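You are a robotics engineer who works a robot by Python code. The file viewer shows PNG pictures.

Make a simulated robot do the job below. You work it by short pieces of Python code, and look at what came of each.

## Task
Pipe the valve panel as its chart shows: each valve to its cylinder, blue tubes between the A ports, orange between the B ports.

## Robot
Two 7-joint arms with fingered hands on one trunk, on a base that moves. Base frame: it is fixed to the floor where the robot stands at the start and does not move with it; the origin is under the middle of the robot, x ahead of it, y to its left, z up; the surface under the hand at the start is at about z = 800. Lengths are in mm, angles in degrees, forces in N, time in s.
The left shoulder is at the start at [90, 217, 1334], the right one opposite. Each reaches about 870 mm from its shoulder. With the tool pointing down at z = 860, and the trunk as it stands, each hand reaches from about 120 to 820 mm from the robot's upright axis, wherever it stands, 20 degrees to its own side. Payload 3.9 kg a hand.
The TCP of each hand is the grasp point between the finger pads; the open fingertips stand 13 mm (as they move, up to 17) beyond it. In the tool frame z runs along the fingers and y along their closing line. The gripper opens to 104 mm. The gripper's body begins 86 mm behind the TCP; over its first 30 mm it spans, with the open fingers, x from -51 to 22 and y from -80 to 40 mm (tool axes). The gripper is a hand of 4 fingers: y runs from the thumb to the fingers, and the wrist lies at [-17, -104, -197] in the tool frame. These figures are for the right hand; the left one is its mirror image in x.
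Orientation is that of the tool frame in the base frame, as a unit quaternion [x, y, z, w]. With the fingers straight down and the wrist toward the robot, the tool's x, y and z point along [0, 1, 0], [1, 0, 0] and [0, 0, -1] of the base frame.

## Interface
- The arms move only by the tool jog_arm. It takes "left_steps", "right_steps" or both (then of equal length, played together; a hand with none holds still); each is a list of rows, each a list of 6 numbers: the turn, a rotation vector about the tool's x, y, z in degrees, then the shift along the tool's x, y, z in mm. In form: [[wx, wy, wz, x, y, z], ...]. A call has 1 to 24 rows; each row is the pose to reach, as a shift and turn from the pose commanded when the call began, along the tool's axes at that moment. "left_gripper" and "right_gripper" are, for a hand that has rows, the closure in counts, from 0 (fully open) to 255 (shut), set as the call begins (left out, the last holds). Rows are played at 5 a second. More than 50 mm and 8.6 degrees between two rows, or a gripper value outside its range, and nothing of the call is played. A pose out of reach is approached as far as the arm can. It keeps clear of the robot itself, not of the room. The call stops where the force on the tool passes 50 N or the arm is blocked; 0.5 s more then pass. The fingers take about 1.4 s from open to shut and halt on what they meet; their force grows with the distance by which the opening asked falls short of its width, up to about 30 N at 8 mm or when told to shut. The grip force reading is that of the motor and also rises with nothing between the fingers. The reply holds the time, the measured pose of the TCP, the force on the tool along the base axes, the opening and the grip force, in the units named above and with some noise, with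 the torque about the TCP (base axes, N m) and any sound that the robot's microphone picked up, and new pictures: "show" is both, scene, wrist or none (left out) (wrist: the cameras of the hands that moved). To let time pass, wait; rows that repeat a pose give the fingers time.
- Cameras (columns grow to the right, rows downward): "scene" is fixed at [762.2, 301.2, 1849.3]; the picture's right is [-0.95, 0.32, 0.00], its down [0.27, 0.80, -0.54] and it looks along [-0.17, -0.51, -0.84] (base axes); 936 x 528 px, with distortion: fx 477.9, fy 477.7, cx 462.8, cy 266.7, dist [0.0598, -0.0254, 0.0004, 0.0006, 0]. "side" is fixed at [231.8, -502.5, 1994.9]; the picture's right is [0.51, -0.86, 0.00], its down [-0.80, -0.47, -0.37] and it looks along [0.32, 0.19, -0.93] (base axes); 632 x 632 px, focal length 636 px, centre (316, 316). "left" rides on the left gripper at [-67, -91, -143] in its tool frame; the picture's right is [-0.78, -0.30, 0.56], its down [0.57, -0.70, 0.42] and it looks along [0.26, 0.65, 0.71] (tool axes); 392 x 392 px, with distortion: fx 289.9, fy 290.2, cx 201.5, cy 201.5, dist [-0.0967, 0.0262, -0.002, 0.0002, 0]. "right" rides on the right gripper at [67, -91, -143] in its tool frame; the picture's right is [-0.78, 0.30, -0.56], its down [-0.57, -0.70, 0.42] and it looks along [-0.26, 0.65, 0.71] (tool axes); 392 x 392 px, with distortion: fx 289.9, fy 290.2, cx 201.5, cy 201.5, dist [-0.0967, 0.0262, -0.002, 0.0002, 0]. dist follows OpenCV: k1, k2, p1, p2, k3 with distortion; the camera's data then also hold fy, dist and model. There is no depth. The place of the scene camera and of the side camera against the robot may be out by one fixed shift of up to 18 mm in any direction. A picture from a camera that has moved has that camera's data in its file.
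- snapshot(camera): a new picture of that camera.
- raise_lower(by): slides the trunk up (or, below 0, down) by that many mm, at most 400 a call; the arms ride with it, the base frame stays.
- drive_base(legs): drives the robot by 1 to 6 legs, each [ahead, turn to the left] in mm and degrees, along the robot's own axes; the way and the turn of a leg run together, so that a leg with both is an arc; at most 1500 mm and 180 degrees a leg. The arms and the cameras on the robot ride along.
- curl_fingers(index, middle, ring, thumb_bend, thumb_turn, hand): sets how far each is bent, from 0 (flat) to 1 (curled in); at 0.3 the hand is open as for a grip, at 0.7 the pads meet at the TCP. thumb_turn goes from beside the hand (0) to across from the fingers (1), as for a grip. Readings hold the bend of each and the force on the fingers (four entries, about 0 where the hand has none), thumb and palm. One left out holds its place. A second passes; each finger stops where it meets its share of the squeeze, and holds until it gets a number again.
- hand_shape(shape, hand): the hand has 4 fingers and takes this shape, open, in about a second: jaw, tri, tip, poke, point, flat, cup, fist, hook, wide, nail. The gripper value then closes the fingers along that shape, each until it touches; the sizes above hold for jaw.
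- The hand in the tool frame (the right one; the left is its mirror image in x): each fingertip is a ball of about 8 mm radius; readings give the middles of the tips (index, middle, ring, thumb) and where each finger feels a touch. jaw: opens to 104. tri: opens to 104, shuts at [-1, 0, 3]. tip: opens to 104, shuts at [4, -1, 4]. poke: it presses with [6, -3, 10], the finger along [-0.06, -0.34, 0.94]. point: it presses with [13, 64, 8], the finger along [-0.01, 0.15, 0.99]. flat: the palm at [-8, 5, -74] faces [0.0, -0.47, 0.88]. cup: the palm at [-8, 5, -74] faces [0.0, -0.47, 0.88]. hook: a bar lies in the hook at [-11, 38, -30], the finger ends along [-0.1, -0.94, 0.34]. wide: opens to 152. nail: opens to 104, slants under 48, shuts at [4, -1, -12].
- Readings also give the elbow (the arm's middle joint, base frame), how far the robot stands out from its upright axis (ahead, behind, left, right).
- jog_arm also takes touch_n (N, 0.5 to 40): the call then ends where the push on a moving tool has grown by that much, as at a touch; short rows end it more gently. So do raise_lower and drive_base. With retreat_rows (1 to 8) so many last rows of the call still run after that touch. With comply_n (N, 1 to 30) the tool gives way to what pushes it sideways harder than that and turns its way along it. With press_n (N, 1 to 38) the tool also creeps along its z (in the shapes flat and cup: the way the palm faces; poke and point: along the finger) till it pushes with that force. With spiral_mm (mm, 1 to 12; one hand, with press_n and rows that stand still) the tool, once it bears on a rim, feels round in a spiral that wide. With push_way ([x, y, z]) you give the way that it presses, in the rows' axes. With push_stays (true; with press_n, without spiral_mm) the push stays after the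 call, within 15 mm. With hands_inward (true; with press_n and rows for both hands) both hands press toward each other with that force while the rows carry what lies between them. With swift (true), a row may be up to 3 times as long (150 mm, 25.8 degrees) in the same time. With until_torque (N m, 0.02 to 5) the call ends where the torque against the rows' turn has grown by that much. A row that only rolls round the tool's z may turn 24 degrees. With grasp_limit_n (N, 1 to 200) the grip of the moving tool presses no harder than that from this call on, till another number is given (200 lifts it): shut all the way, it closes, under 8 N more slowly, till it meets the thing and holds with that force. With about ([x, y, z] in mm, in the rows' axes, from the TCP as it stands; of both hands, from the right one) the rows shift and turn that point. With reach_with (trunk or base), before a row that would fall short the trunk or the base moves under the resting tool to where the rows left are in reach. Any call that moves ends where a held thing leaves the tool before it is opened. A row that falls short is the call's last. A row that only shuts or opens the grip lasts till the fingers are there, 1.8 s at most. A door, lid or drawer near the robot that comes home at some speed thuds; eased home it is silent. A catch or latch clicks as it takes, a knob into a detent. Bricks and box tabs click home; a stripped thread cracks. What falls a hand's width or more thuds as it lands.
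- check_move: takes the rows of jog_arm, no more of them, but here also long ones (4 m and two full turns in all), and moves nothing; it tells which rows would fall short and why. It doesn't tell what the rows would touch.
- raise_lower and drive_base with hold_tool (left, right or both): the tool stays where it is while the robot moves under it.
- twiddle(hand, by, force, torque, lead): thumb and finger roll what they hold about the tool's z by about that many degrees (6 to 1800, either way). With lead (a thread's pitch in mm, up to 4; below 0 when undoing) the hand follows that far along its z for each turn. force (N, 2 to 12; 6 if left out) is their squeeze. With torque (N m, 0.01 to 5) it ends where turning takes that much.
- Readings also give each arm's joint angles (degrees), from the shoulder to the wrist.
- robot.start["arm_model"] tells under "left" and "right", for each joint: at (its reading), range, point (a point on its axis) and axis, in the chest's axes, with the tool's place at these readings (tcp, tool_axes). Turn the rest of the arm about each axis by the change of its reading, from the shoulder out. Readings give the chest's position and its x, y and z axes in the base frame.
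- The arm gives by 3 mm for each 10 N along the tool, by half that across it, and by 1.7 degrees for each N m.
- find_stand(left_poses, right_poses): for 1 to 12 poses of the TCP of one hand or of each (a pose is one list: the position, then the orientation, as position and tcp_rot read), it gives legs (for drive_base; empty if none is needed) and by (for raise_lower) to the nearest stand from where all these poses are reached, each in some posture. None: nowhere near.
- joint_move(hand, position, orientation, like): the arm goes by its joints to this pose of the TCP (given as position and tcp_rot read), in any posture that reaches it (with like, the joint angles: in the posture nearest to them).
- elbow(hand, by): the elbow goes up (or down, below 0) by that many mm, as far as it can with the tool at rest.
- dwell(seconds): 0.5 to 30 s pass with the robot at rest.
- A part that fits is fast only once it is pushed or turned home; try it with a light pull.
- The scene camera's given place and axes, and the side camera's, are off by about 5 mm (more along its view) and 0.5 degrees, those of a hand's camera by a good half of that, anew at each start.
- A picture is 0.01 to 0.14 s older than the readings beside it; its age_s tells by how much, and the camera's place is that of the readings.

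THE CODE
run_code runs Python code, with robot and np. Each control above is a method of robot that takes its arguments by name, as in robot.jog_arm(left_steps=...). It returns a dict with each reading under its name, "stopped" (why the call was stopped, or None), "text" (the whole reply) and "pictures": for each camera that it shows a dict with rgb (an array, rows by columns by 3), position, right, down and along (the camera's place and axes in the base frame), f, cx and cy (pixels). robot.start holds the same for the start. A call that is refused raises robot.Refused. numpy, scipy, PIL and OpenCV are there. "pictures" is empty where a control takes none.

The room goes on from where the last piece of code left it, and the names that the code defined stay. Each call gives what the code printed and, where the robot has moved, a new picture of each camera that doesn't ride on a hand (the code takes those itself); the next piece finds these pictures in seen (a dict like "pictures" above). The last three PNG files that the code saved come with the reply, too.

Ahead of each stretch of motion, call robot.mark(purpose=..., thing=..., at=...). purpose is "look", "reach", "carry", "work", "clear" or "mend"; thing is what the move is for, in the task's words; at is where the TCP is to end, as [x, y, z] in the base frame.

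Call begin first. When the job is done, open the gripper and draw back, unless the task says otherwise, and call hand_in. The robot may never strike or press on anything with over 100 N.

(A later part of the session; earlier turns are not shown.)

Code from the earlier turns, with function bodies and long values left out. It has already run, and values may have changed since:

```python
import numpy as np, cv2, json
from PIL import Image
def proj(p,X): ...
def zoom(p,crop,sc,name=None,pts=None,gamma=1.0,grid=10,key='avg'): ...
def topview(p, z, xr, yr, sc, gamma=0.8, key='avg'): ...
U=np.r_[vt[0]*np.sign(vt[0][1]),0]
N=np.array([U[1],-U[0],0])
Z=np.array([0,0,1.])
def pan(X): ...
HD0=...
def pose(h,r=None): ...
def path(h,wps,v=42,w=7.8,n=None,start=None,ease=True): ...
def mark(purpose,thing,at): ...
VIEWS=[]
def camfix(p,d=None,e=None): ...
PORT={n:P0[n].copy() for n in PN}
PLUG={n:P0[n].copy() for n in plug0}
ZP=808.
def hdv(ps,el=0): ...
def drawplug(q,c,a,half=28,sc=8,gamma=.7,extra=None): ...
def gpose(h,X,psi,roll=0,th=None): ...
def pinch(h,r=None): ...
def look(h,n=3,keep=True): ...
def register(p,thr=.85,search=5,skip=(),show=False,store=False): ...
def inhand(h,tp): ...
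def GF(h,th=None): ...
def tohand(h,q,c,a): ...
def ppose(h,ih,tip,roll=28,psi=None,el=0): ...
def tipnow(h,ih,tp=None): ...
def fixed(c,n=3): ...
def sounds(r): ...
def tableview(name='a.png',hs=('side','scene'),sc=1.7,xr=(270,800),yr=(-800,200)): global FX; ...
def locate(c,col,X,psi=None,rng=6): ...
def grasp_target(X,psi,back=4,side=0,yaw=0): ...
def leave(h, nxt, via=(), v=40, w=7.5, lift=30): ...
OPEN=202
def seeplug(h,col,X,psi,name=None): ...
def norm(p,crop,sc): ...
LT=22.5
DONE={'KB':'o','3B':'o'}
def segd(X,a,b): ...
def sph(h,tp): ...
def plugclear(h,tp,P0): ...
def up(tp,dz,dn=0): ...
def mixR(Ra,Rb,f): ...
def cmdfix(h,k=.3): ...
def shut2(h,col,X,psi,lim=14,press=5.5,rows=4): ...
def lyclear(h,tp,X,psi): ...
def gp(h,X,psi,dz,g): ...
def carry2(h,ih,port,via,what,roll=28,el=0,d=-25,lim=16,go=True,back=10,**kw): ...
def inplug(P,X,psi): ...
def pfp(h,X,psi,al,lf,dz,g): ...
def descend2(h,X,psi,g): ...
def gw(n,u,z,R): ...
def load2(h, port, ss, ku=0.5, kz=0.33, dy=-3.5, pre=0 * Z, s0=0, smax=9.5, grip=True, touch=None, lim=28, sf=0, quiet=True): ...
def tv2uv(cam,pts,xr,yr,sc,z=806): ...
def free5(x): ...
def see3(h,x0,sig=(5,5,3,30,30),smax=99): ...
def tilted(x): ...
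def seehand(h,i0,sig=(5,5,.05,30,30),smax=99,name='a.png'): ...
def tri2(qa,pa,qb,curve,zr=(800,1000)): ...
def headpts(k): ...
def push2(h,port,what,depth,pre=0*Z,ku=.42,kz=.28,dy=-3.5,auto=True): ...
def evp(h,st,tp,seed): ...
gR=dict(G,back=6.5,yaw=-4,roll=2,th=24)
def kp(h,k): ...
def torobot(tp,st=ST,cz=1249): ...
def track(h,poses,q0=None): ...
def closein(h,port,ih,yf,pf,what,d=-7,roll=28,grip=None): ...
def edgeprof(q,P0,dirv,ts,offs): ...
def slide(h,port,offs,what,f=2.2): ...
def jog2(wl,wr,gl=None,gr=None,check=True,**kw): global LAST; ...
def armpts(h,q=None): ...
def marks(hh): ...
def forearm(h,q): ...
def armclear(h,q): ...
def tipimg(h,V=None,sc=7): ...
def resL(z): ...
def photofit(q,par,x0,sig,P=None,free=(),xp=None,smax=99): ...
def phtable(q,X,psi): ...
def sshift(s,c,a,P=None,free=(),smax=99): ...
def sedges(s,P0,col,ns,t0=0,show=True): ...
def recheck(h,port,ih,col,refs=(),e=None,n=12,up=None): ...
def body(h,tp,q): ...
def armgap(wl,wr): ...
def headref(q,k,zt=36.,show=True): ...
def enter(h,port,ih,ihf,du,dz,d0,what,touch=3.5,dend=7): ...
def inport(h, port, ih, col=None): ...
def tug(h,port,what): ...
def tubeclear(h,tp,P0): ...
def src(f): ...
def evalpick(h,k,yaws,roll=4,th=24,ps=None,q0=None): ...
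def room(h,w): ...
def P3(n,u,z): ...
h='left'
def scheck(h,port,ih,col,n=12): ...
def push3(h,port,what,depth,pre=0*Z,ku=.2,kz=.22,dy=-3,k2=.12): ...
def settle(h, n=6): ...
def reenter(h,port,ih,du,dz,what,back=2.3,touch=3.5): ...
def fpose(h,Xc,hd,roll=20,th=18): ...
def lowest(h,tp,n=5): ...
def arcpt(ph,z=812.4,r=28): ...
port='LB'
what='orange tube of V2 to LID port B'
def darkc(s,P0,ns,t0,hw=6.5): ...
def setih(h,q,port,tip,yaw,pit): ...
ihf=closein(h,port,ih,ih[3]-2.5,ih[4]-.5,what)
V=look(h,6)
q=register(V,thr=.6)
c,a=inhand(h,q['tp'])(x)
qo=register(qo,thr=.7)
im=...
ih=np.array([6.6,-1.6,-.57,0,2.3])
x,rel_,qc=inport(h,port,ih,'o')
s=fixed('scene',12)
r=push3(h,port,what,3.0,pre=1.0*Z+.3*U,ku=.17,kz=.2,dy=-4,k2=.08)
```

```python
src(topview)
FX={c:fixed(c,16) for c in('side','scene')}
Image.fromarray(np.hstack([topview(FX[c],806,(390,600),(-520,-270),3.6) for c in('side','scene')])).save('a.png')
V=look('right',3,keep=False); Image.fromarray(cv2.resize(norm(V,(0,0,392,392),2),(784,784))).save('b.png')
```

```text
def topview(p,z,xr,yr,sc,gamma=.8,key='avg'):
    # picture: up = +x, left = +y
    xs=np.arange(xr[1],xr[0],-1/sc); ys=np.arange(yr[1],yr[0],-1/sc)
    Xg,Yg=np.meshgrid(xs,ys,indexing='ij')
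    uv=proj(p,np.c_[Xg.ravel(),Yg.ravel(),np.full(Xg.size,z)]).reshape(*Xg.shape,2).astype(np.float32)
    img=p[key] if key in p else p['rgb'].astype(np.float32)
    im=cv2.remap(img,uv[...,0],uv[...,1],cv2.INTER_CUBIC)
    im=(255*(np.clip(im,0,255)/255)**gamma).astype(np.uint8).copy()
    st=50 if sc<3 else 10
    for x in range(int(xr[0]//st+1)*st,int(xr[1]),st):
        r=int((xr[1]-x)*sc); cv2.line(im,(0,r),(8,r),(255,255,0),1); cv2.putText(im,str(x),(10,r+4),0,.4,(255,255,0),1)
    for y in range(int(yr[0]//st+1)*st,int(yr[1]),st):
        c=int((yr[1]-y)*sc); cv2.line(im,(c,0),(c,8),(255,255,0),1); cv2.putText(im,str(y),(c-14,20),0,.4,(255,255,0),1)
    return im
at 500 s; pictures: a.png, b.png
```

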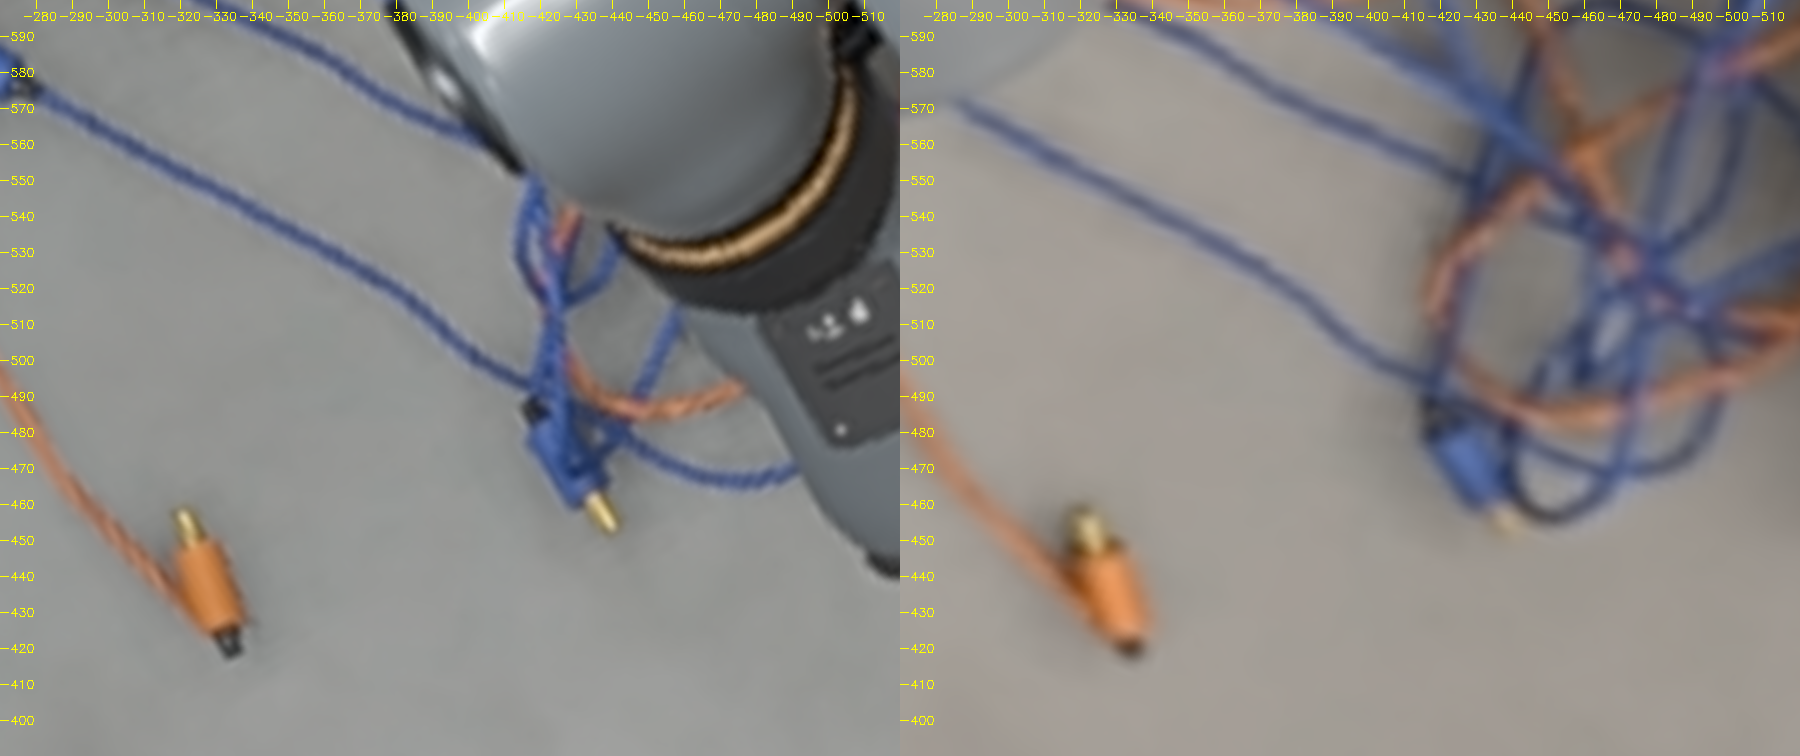

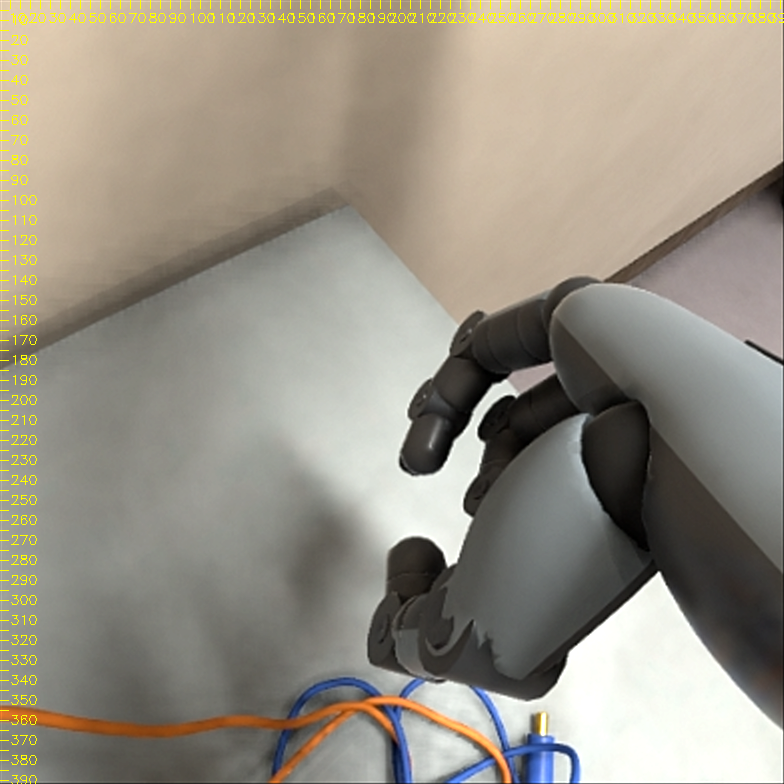

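```python
FX={c:fixed(c,12) for c in('side','scene')}
for k,col,X0,ps,cs in(('B1a','b',(702,41),13,('side','scene')),('O1a','o',(735,128),30,('side','scene')),('O3b','o',(436,-328),16,('side','scene')),('B3b','b',(582,-263),63,('side',))):
    print(k); out=[locate(c,col,np.r_[X0,ZP],ps) for c in cs]
    PLUG[k]=np.mean([o[0] for o in out],0); HD0[k]=np.mean([o[1] for o in out])
evalpick('left','B3b',[-20,-28,-35,-42])
evalpick('left','O3b',[4,-10,-25])
evalpick('right','O3b',[-4,-12,-25]); evalpick('right','B3b',[-4,-14,-25])
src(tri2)
```

```text
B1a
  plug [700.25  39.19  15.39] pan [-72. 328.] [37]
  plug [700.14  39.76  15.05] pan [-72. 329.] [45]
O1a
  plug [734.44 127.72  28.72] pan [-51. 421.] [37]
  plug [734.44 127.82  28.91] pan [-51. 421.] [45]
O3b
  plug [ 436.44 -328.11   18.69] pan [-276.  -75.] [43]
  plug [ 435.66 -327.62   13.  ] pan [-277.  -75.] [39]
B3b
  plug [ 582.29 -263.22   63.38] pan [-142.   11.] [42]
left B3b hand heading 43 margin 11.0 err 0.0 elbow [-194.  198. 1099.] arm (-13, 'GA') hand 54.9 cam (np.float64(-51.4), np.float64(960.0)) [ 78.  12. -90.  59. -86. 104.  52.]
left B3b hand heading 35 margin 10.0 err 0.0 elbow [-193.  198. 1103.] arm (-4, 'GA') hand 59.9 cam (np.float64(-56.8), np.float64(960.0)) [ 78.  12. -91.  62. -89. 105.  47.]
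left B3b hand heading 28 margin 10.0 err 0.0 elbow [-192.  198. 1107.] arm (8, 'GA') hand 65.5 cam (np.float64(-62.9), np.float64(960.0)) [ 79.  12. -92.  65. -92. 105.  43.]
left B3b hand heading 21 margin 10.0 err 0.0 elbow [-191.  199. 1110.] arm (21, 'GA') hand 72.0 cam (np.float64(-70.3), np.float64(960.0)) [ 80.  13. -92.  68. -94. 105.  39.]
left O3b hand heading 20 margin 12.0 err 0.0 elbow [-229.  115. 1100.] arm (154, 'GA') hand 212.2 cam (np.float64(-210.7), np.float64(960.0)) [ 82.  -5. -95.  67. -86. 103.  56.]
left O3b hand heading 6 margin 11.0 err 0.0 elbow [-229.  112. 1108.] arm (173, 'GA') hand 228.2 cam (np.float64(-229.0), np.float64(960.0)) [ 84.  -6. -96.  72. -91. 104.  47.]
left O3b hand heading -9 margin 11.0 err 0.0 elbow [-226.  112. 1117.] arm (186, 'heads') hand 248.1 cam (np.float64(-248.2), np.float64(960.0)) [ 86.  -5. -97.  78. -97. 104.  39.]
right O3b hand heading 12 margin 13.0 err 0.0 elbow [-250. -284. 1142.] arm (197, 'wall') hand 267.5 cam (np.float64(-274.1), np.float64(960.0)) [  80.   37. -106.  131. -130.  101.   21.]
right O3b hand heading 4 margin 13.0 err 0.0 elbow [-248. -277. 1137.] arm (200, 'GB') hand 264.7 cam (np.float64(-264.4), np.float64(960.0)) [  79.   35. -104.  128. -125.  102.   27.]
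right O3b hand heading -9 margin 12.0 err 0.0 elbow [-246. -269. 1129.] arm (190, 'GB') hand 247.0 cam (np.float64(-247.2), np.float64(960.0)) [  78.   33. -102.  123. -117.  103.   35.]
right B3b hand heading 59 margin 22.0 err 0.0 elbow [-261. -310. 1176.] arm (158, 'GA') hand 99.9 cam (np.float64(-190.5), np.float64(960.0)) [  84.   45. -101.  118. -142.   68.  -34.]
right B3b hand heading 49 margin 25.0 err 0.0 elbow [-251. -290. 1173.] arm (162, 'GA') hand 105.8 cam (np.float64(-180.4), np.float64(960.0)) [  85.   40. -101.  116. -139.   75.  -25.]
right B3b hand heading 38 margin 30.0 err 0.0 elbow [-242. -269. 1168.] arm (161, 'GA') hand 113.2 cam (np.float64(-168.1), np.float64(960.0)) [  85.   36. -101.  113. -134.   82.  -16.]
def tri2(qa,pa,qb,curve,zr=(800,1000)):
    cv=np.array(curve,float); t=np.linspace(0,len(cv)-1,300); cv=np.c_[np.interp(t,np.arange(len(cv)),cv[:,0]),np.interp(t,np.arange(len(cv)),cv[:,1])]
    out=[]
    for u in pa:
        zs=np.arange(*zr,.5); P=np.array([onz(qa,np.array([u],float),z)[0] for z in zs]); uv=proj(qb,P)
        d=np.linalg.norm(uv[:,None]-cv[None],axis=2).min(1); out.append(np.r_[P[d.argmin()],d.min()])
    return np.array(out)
at 500 s; pictures: none, as the robot has not moved
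```

```python
V=look('left',3,keep=False); ql=camfix(V); sd=FX['side']
Image.fromarray(np.hstack([zoom(ql,(0,150,300,392),3,gamma=.6),cv2.resize(zoom(sd,(190,180,350,340),5,gamma=.8),(726,726))])).save('a.png')
Image.fromarray(zoom(sd,(190,180,350,340),6,gamma=.8)).save('b.png')
```

```text
at 500 s; pictures: a.png, b.png
```

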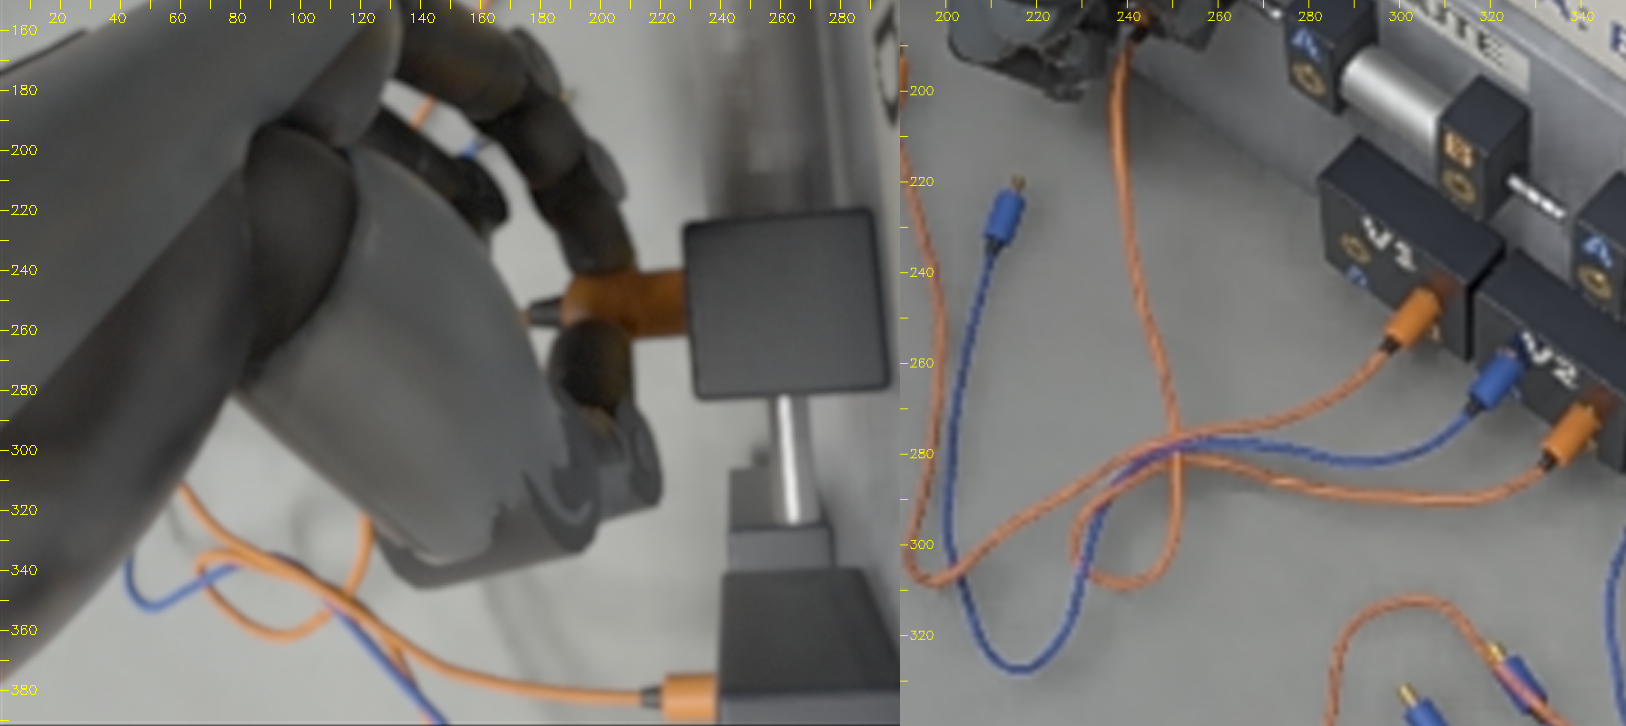

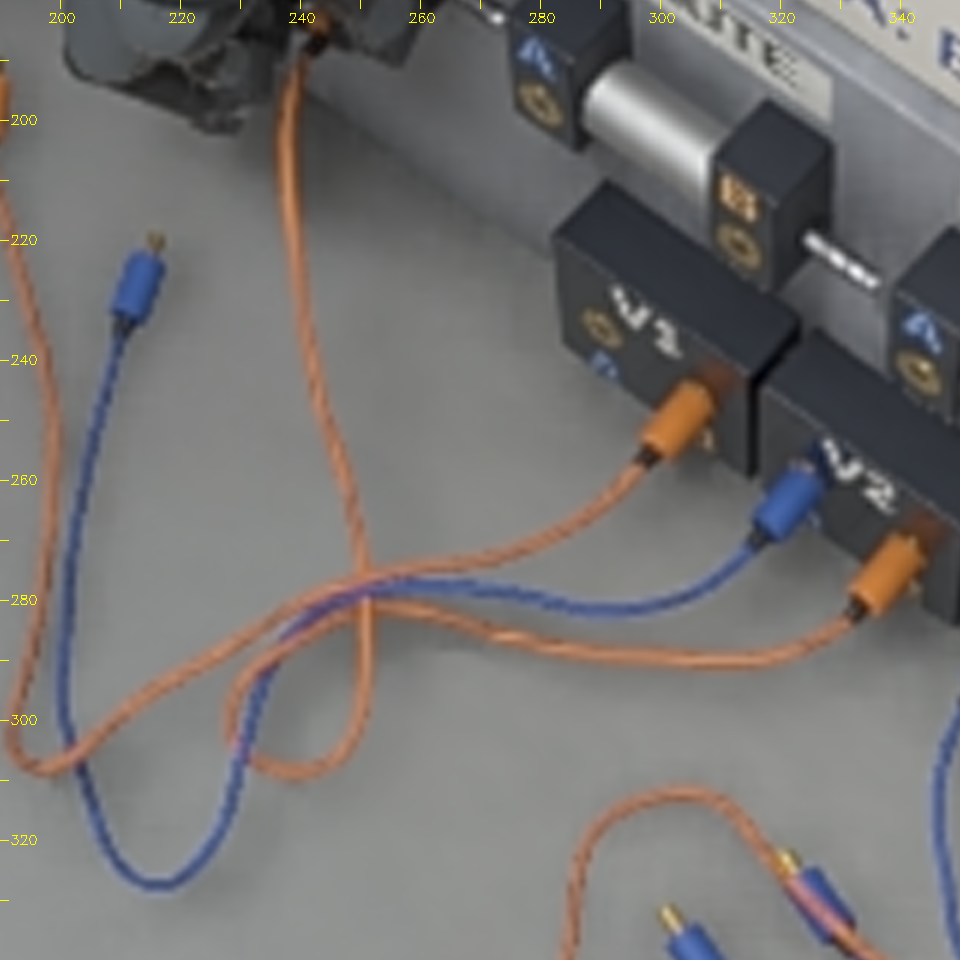

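```python
cw=[(213,383),(190,382),(170,380),(150,375),(135,367),(120,356),(105,346),(90,338),(75,327),(60,312)]
T1=tri2(sd,[(296,258),(290,264.5),(282,269.5),(272,273),(262,274.5),(251,276.5),(240,281),(230,287)],ql,cw,zr=(800,900)); print(np.c_[pan(T1[:,:3]),T1[:,3]].round(1))
T2=tri2(sd,[(251,279),(251,290),(250.5,298),(248,305)],ql,[(123,322),(121,337),(116,348),(110,355),(100,361),(90,362),(78,357)],zr=(800,900)); print(np.c_[pan(T2[:,:3]),T2[:,3]].round(1))
def tubeclear(h,tp,T):
    P,rad=sph(h,tp); d=np.min([segd(P,T[i,:3],T[i+1,:3]) for i in range(len(T)-1)],0)-rad-2; o=np.argsort(d)[:3]; return [(int(i),round(float(d[i]),1)) for i in o]
for hh,ihx in(('right',[6,1,-2,12,-1]),('left',[6,-1,-1,-6,0])):
    for d in(-30,-7,10.7):
        tp=ppose(hh,np.array(ihx,float),PORT['1A']+d*N,28); print(hh,d,tubeclear(hh,tp,T1),plugclear(hh,tp,PORT['1B']))
```

```text
[[ -32.8  128.2  855.     0.3]
 [ -51.   128.7  853.5    0.3]
 [ -71.1  132.3  858.     0.2]
 [ -91.6  140.2  864.5    0.3]
 [-107.7  151.8  868.5    0.2]
 [-125.2  164.8  870.5    0.1]
 [-145.7  175.4  869.5    0.1]
 [-166.1  184.1  864.     0.2]]
[[-128.2  162.6  867.     0. ]
 [-137.1  158.8  835.5    0. ]
 [-144.7  156.3  813.     0.1]
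 [-165.7  141.2  837.5    0.1]]
right -30 [(2, -0.8), (8, 0.7), (1, 2.3)] (np.float64(28.8), 1)
right -7 [(2, -3.1), (1, 3.1), (8, 6.0)] (np.float64(8.7), 1)
right 10.7 [(2, -2.7), (1, 4.3), (8, 9.4)] (np.float64(0.5), 2)
left -30 [(11, 5.1), (4, 17.2), (10, 20.9)] (np.float64(26.1), 4)
left -7 [(11, 18.6), (4, 19.3), (5, 22.8)] (np.float64(16.5), 4)
left 10.7 [(4, 23.9), (11, 25.9), (5, 26.9)] (np.float64(13.4), 4)
at 500 s; pictures: none, as the robot has not moved
```

```python
def heading(h,tp=None):
    F=(tp or pose(h))[1]@GF(h); return round(np.degrees(np.arctan2(F[1,0],F[0,0])),1)
print(heading('right'),heading('left'))
park=gpose('left',np.array([655.,185,900]),-15,12)
wl=leave('left',[park],via=[(P3(-95,330,985),mixR(pose('left')[1],park[1],.3))],v=36)
g=dict(gR,yaw=-8,roll=3,back=6.5); X,psi=PLUG['B3b'],HD0['B3b']; tg=gp('right',X,psi,14,g); R0=pose('right')[1]
wr=path('right',[(np.array([495.,-400,945]),mixR(R0,tg[1],.5)),(np.array([560.,-290,885]),mixR(R0,tg[1],.92)),up(tg,25),tg],v=42,w=7.5)
print(len(wl),len(wr)); armgap(wl,wr); room('left',wl); room('right',wr); print(track('right',wr)[:,1].round())
print(lyclear('right',gp('right',X,psi,0,g),PLUG['B3a'],HD0['B3a']))
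i1=np.array([6,1,-2,12,-1.]); t1=ppose('right',i1,PORT['1A']+10.7*N,28); print('with right at 1A'); armgap(wl+[wl[-1]]*12,wr+path('right',[t1],start=wr[-1],n=8))
```

```text
-54.9 -2.7
13 17
arm gap [327, 311, 299, 292, 277, 265, 269, 279, 290, 302, 310, 312, 306, 293, 280, 282, 286]
  left room (73, 'chart') margin 14.0 err 0.0 | right room (47, 'wall') margin 7.0 err 0.0
  arm [73, 74, 81, 94, 110, 140, 150, 145, 143, 143, 144, 144, 144] hand [3, 4, 11, 25, 44, 75, 92, 103, 112, 121, 132, 138, 139] margin 14.0 err 0.0
  arm [47, 52, 57, 64, 71, 79, 88, 97, 106, 114, 123, 131, 139, 146, 160, 167, 167] hand [172, 178, 184, 189, 194, 198, 200, 196, 190, 181, 169, 156, 142, 128, 109, 102, 102] margin 7.0 err 0.0
[-434. -429. -424. -417. -410. -402. -393. -384. -375. -367. -358. -350. -342. -335. -321. -314. -310.]
(-0.4, 1)
with right at 1A
arm gap [327, 311, 299, 292, 277, 265, 269, 279, 290, 302, 310, 312, 306, 293, 280, 282, 286, 271, 253, 224, 193, 169, 153, 146, 146]
  left room (73, 'chart') margin 14.0 err 0.0 | right room (14, 'plate') margin 7.0 err 0.0
at 500 s; pictures: none, as the robot has not moved
```

```python
cmdfix('left'); mark('reach','blue tube plug for V1 A',tg[0]); r=jog2(wl,wr,gl=OPEN,gr=OPEN)
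if r:
    h='right'; q,X,psi=seeplug(h,'b',X,psi); X,psi=phtable(q,X,psi)
    print('pinch off',(pinch(h)-grasp_target(X,psi,g['back'])[0]).round(1))
    Image.fromarray(np.hstack([drawplug(q,X,hdv(psi),half=45,sc=6,gamma=.55),cv2.resize(q['rgb'],(540,540))])).save('a.png')
```

```text
check every row is in reach ('table', (np.float64(86.8), 12, 0), 'panel', (np.float64(3.9), 0, 5)) ('table', (np.float64(12.2), 16, 0), 'panel', (np.float64(102.5), 15, 2))
t=503.4 stop=None left pos=[654.3 182.6 885.9] pan=[-138.8  462.8  885.9] F=[-0.8, -0.1, -0.2] T=[0.02, -0.01, 0.01] w=22.7 gf=0.0 ff=[0.1, 0.0, 0.0, 0.0, 0.1, 0.0]
   tips [-9.1, 18.1, -12.8] [0.4, -20.4, -14.5] q [63.8, 120.7, -87.0, 127.4, -115.1, 62.6, -33.4] chest z 1155.9
   extra {"left joints allow a turn about the tool's z of": [60.0, -250.0], "right joints allow a turn about the tool's z of": [260.0, -30.0]}
t=503.4 stop=None right pos=[ 577.7 -267.   810. ] pan=[-146.     6.7  810. ] F=[0.8, -0.5, -0.6] T=[0.01, 0.01, 0.01] w=22.6 gf=0.0 ff=[0.0, 0.0, 0.1, 0.0, 0.0, 0.0]
   tips [9.2, 18.5, -12.5] [0.1, -20.3, -14.1] q [84.1, 44.5, -98.2, 120.2, -140.0, 73.8, -31.9] chest z 1155.9
   extra {"left joints allow a turn about the tool's z of": [60.0, -250.0], "right joints allow a turn about the tool's z of": [260.0, -30.0]}
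  no rings
  plug [ 580.72 -263.84   61.06] pan [-144.   10.] [33]
  photo [ 581.85 -263.76   63.67] 2.8
pinch off [-1.9  1.7 14.9]
at 503 s; pictures: scene, side, a.png
```

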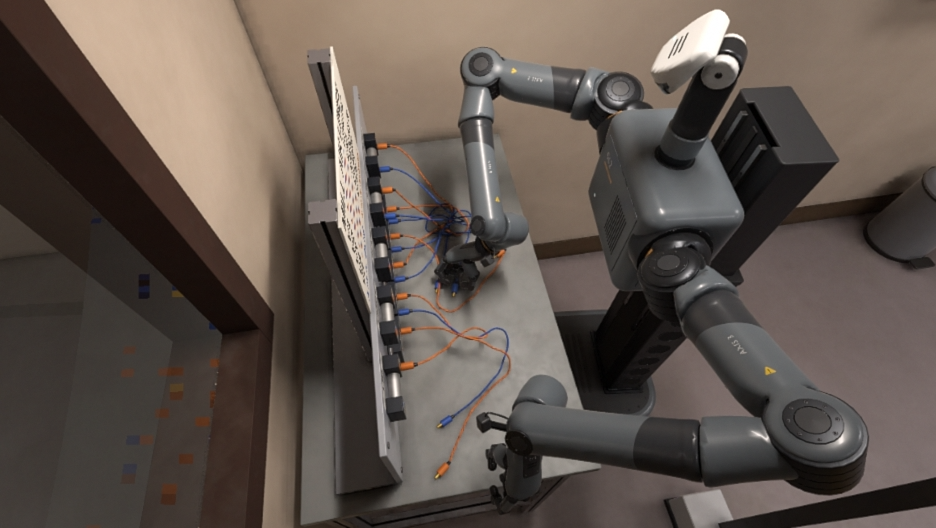

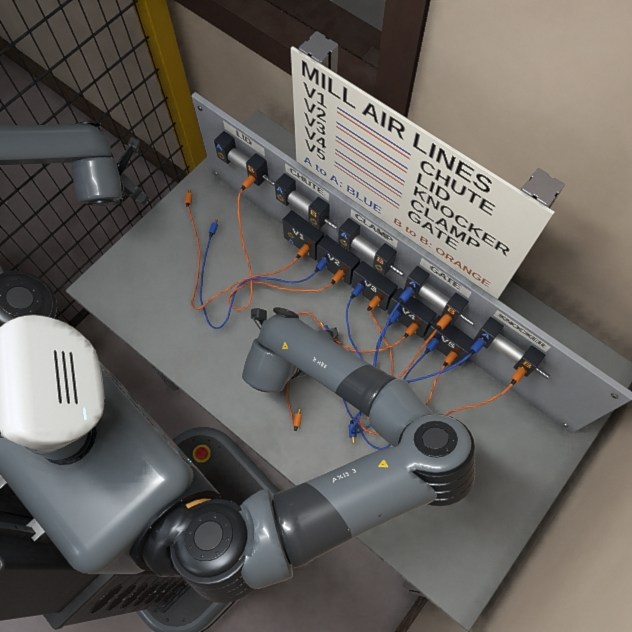

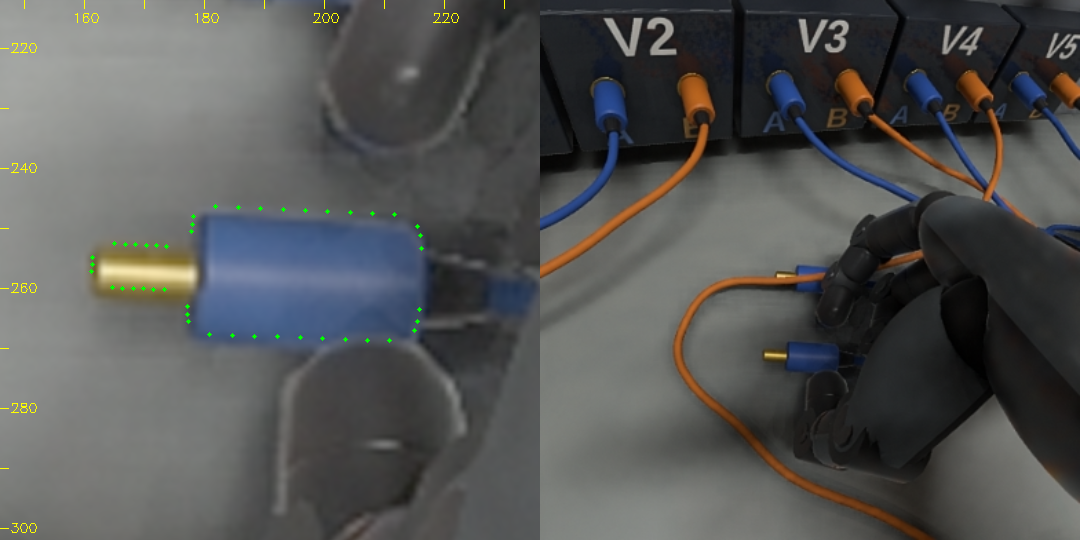

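```python
X,psi=np.array([581.6,-263.7,ZP]),62.8; g['side']=.7
r=descend2(h,X,psi,g)
if pinch(h)[2]-ZP<3:
    q,ih,im=shut2(h,'b',X,psi,lim=16)
    x,pf,P,rms=photofit(q,inhand(h,q['tp']),ih,[5,5,.05,30,.5]); print(x.round(2),rms)
    Image.fromarray(np.hstack([im,cv2.resize(q['rgb'],(540,540))])).save('a.png')
```

```text
t=504.7 stop=stopped in row 4 (right hand): the force on the tool changed by as much as was asked; the commanded pose now lies on the row's line, as far along as the tool got right pos=[ 579.6 -269.3  800.8] pan=[-143.8    4.8  800.8] F=[-0.4, 0.0, -1.0] T=[-0.01, -0.01, 0.02] w=22.2 gf=0.1 ff=[0.0, 0.1, 0.0, 0.0, 0.0, 0.0]
   tips [9.2, 18.5, -12.5] [0.1, -20.3, -14.1] q [83.2, 43.7, -98.9, 119.3, -141.6, 74.0, -31.0] chest z 1155.8
   extra {"right joints allow a turn about the tool's z of": [260.0, -30.0], 'stopped in row 4 (right hand)': "the force on the tool changed by as much as was asked; the commanded pose now lies on the row's line, as far along as the tool got"}
   pinch height 5.6 off [ 0.8 -0. ] None
at 505 s; pictures: scene, side
```

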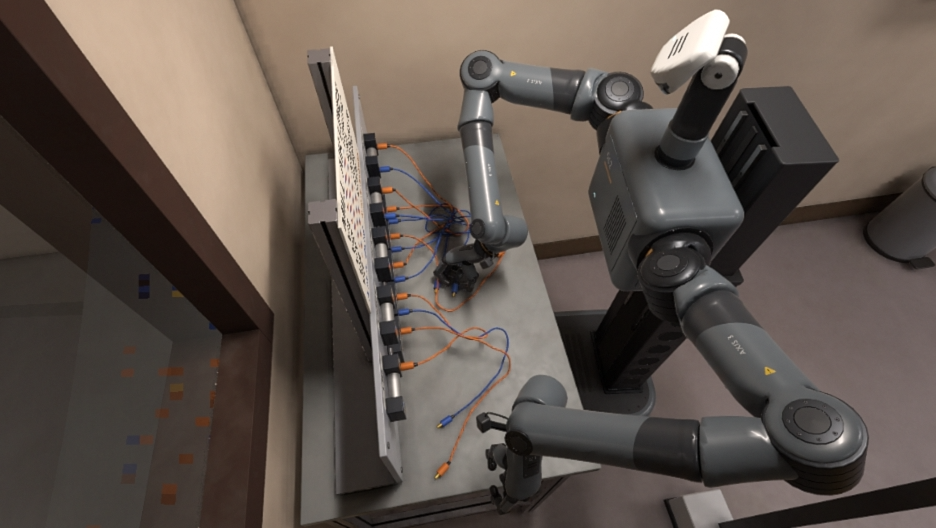

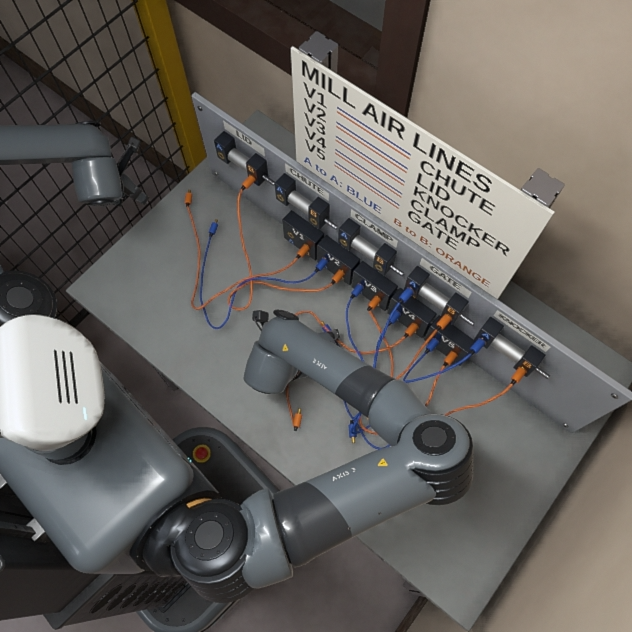

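```python
q,X2,psi2=seeplug(h,'b',X,psi); print(tohand(h,q,X2,hdv(psi2)).round(1))
Image.fromarray(np.hstack([zoom(q,(150,150,330,330),4,gamma=.6),cv2.resize(q['rgb'],(720,720))])).save('a.png')
```

```text
no rings
  plug [ 580.71 -263.24   64.85] pan [-144.   11.] [32]
[ 5.8  1.9 -5.7  9.9  0.4]
at 505 s; pictures: a.png
```

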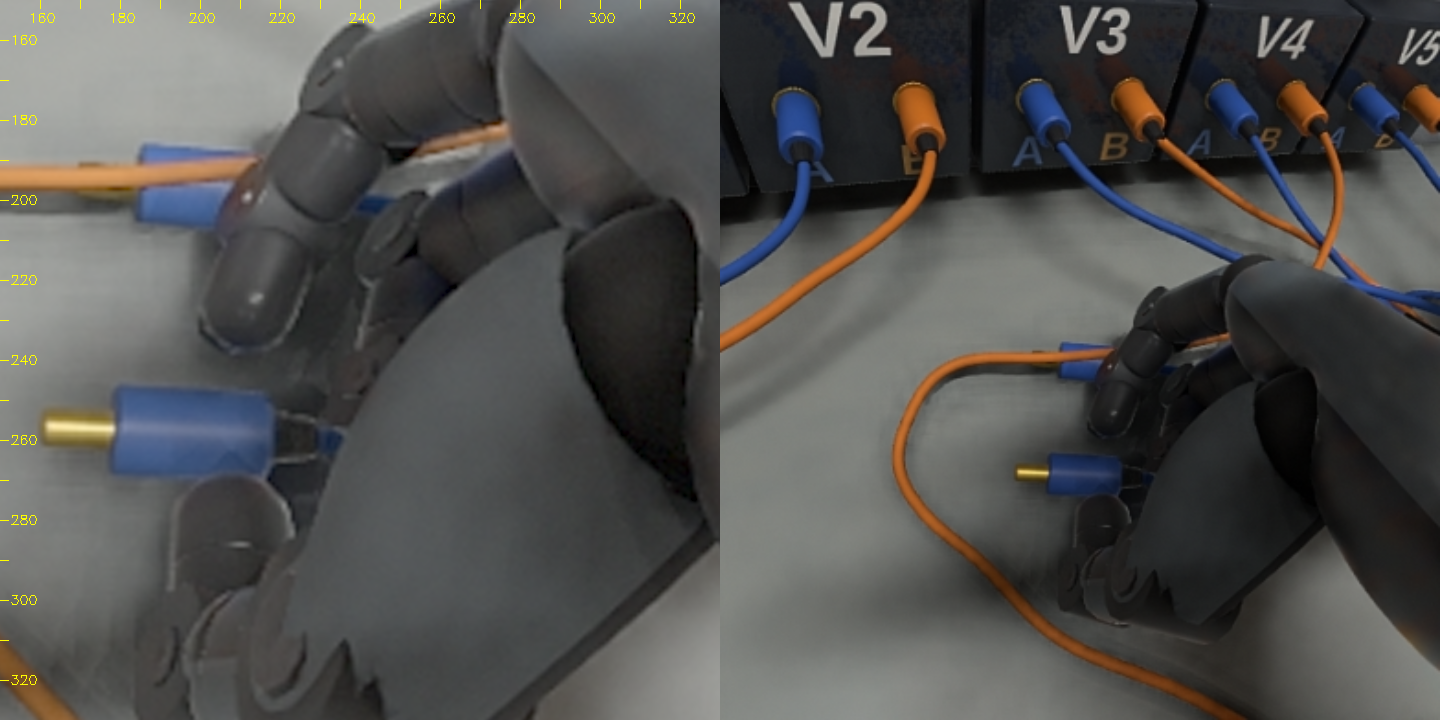

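```python
X,psi=X2,63.5; g['side']=.3
r=descend2(h,X,psi,g)
if pinch(h)[2]-ZP<3:
    q,ih,im=shut2(h,'b',X,psi,lim=16)
    x,pf,P,rms=photofit(q,inhand(h,q['tp']),ih,[5,5,.05,30,.5]); print(x.round(2),rms)
    Image.fromarray(np.hstack([im,cv2.resize(q['rgb'],(540,540))])).save('a.png')
```

```text
t=506.3 stop=stopped in row 6 (right hand): the force on the tool changed by as much as was asked; the commanded pose now lies on the row's line, as far along as the tool got right pos=[ 578.9 -269.7  795.7] pan=[-144.4    4.3  795.7] F=[0.3, 0.6, 1.3] T=[0.02, -0.02, 0.01] w=22.3 gf=0.0 ff=[0.6, 0.0, 0.1, 0.0, 0.1, 0.1]
   tips [9.2, 18.5, -12.5] [0.1, -20.3, -14.1] q [82.6, 43.5, -99.2, 118.9, -142.4, 73.2, -30.9] chest z 1155.8
   extra {'right_touch': [[3.5, 21.2, -5.2], None, None, None], "right joints allow a turn about the tool's z of": [260.0, -30.0], 'stopped in row 6 (right hand)': "the force on the tool changed by as much as was asked; the commanded pose now lies on the row's line, as far along as the tool got"}
   pinch height 0.5 off [ 0.6 -0.7] [[3.5, 21.2, -5.2], None, None, None]
t=508.4 stop=None right pos=[ 579.2 -268.8  795.1] pan=[-144.3    5.2  795.1] F=[0.5, 0.9, 5.0] T=[-0.01, 0.05, -0.03] w=7.6 gf=16.3 ff=[14.4, 0.0, 0.1, 0.0, 19.8, 0.0]
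   tips [7.2, 8.5, -11.1] [0.7, -14.1, -14.0] q [82.4, 43.6, -99.3, 118.8, -142.5, 73.0, -30.9] chest z 1155.9
   extra {'left_mean force': [-0.18, -0.09, -0.18], 'right_mean force': [0.39, 1.85, 5.5], 'right_touch': [[5.4, 3.4, -12.0], None, None, [0.8, -8.5, -10.6]], "right joints allow a turn about the tool's z of": [260.0, -30.0]}
  plug [ 579.34 -262.75   62.42] pan [-145.   11.] [26]
  gripped [ 5.46  2.84 -0.14  7.11  0.35] [array([-0.3, -5.5, -0.2]), array([-1.4,  7.1, -2.6])]
[ 5.76  3.24 -0.12  7.45  0.46] 2.7232089434286597
at 508 s; pictures: scene, side, a.png
```

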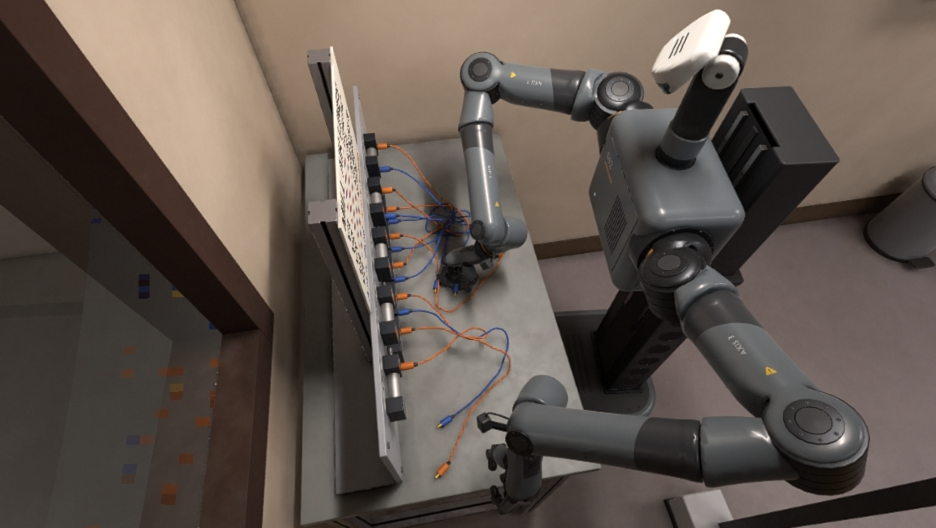

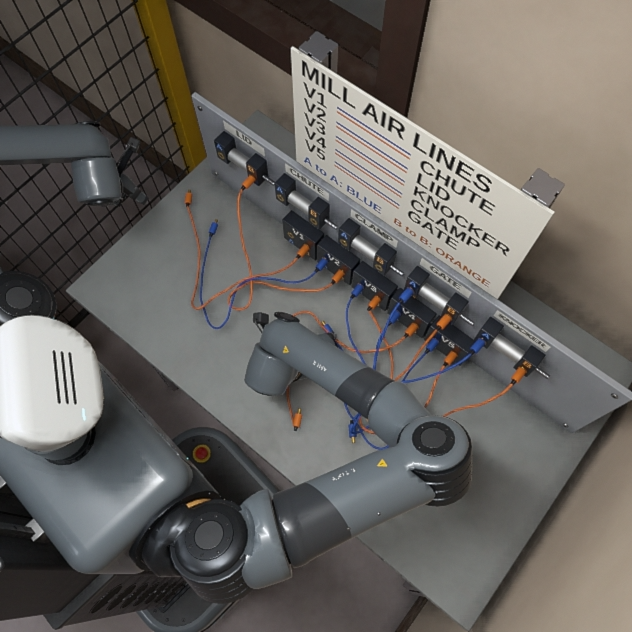

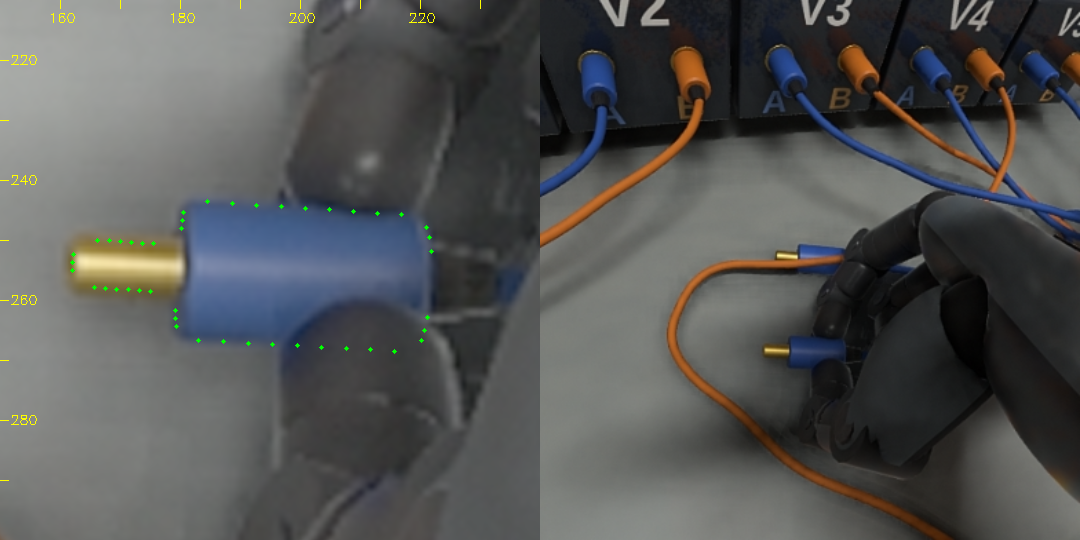

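```python
FX={c:fixed(c,10) for c in('side','scene')}; sd,sc_=FX['side'],FX['scene']
Image.fromarray(np.hstack([zoom(sd,(190,170,350,330),5,gamma=.8),zoom(sc_,(380,280,540,440),5,gamma=.8)])).save('a.png')
```

```text
at 508 s; pictures: a.png
```

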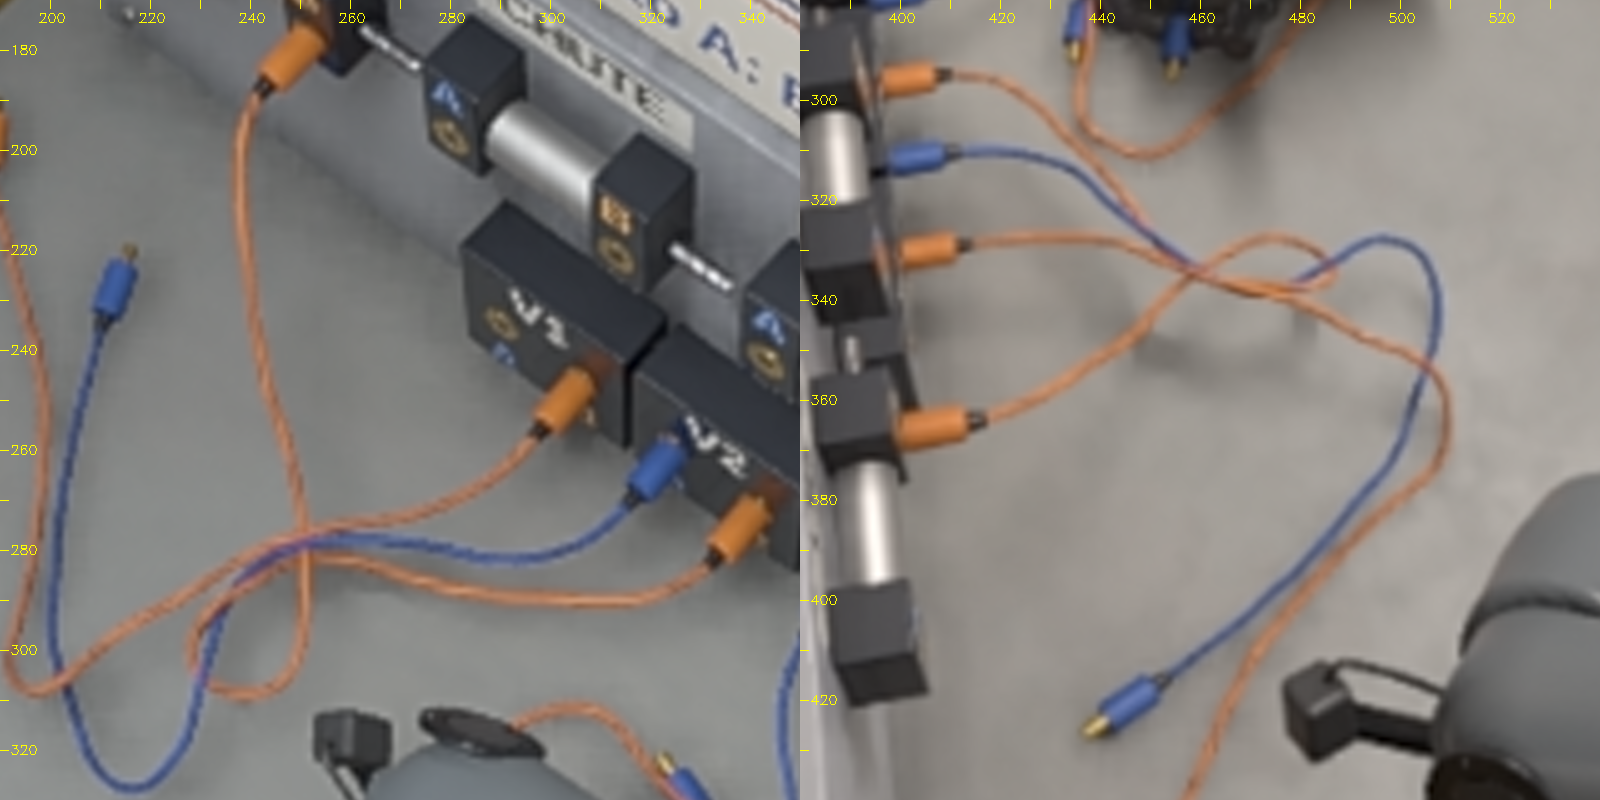

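```python
T3=tri2(sc_,[(417,364),(423,362),(430,358.5),(438,353),(447,345.5),(453,339.5),(459,334.5)],sd,[(241,189),(238.5,195),(238,205),(239,220),(241,235),(244,250),(248,263),(251,277)],zr=(850,985)); print(np.c_[pan(T3[:,:3]),T3[:,3]].round(1))
T3=np.array([P3(-31,260,975),P3(-50,254,968),P3(-70,238,950),P3(-90,216,924),P3(-108,192,896),P3(-127,163,867)])
print(proj(sd,T3).round(1),proj(sc_,T3).round(1))
port='1A'; what='blue tube to V1 port A'; ih=np.array([5.8,2.2,-1.5,11,-1.])
via=[(P3(-135,30,865),.2),(P3(-105,110,912),.65),(P3(-66,158,895),.95)]
w=carry2(h,ih,port,via,what,d=-26,back=0,v=34,w=7,go=False); room(h,w)
for x_ in w[4:]: print(pan(x_[0])[0].round(),tubeclear(h,x_,T1)[0],tubeclear(h,x_,T3)[0],plugclear(h,x_,PORT['1B']),plugclear(h,x_,PORT['LB']))
for d in(-7,12): tp=ppose(h,ih,PORT[port]+d*N,28); print(d,tubeclear(h,tp,T1),tubeclear(h,tp,T3),plugclear(h,tp,PORT['LB']),armclear(h,track(h,w+[tp])[-1,5:]))
```

```text
[[ -31.1  259.1  974.5    0.3]
 [ -42.8  255.7  971.     0. ]
 [ -57.   246.2  959.     0.1]
 [ -74.3  230.4  941.5    0. ]
 [ -95.6  206.4  915.5    0.1]
 [-111.6  182.8  887.     0. ]
 [-127.6  165.3  869.     1.1]]
[[252.8 197. ]
 [248.8 207.5]
 [249.1 224.4]
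 [252.2 244.9]
 [256.7 265.3]
 [262.8 287.3]] [[415.2 349.8]
 [424.7 346.8]
 [434.2 341.4]
 [442.8 335.3]
 [449.8 329.3]
 [456.4 321.9]]
16
check: every row is in reach
right fingertips at the last pose, as now bent (base frame): [[689.0, -130.0, 849.0], [660.0, -122.0, 889.0], [645.0, -109.0, 891.0], [693.0, -110.0, 860.0]] ('table', (np.float64(2.3), 0, 0), 'panel', (np.float64(20.6), 15, 18))
  arm [165, 167, 166, 162, 164, 167, 163, 158, 147, 131, 111, 91, 73, 62, 48, 39] hand [103, 103, 103, 102, 102, 103, 102, 101, 99, 93, 84, 68, 54, 46, 30, 20] margin 20.0 err 0.0
[-133.    1.  870.] (5, 128.3) (5, 106.5) (np.float64(155.2), 4) (np.float64(244.6), 18)
[-129.   11.  884.] (5, 119.9) (5, 99.6) (np.float64(146.8), 4) (np.float64(237.5), 18)
[-123.   27.  896.] (5, 108.1) (5, 90.1) (np.float64(135.1), 4) (np.float64(223.7), 5)
[-117.   48.  905.] (4, 94.2) (4, 81.4) (np.float64(122.6), 4) (np.float64(198.7), 5)
[-111.   68.  911.] (4, 81.3) (4, 71.1) (np.float64(110.9), 4) (np.float64(174.5), 5)
[-103.   84.  912.] (4, 70.8) (5, 61.1) (np.float64(99.6), 4) (np.float64(154.0), 5)
[-91.  97. 909.] (4, 61.2) (5, 49.8) (np.float64(86.1), 4) (np.float64(135.5), 5)
[-78. 111. 904.] (4, 53.5) (5, 39.8) (np.float64(69.5), 0) (np.float64(118.3), 5)
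[-67. 126. 896.] (0, 40.2) (11, 30.7) (np.float64(51.9), 0) (np.float64(101.4), 6)
[-59. 149. 875.] (0, 12.4) (11, 2.1) (np.float64(27.3), 0) (np.float64(80.1), 6)
[-55. 166. 854.] (1, -9.7) (7, 6.0) (np.float64(20.5), 0) (np.float64(72.4), 6)
[-54. 174. 844.] (2, -1.2) (7, -5.7) (np.float64(24.5), 1) (np.float64(63.5), 16)
-7 [(2, -3.1), (1, 2.6), (8, 5.0)] [(12, -5.9), (14, -3.3), (15, -1.1)] (np.float64(51.4), 16) (29, 'heads')
12 [(2, -3.4), (1, 4.4), (8, 8.2)] [(15, 0.4), (14, 2.5), (12, 6.5)] (np.float64(41.8), 16) (14, 'plate')
at 508 s; pictures: scene, side
```

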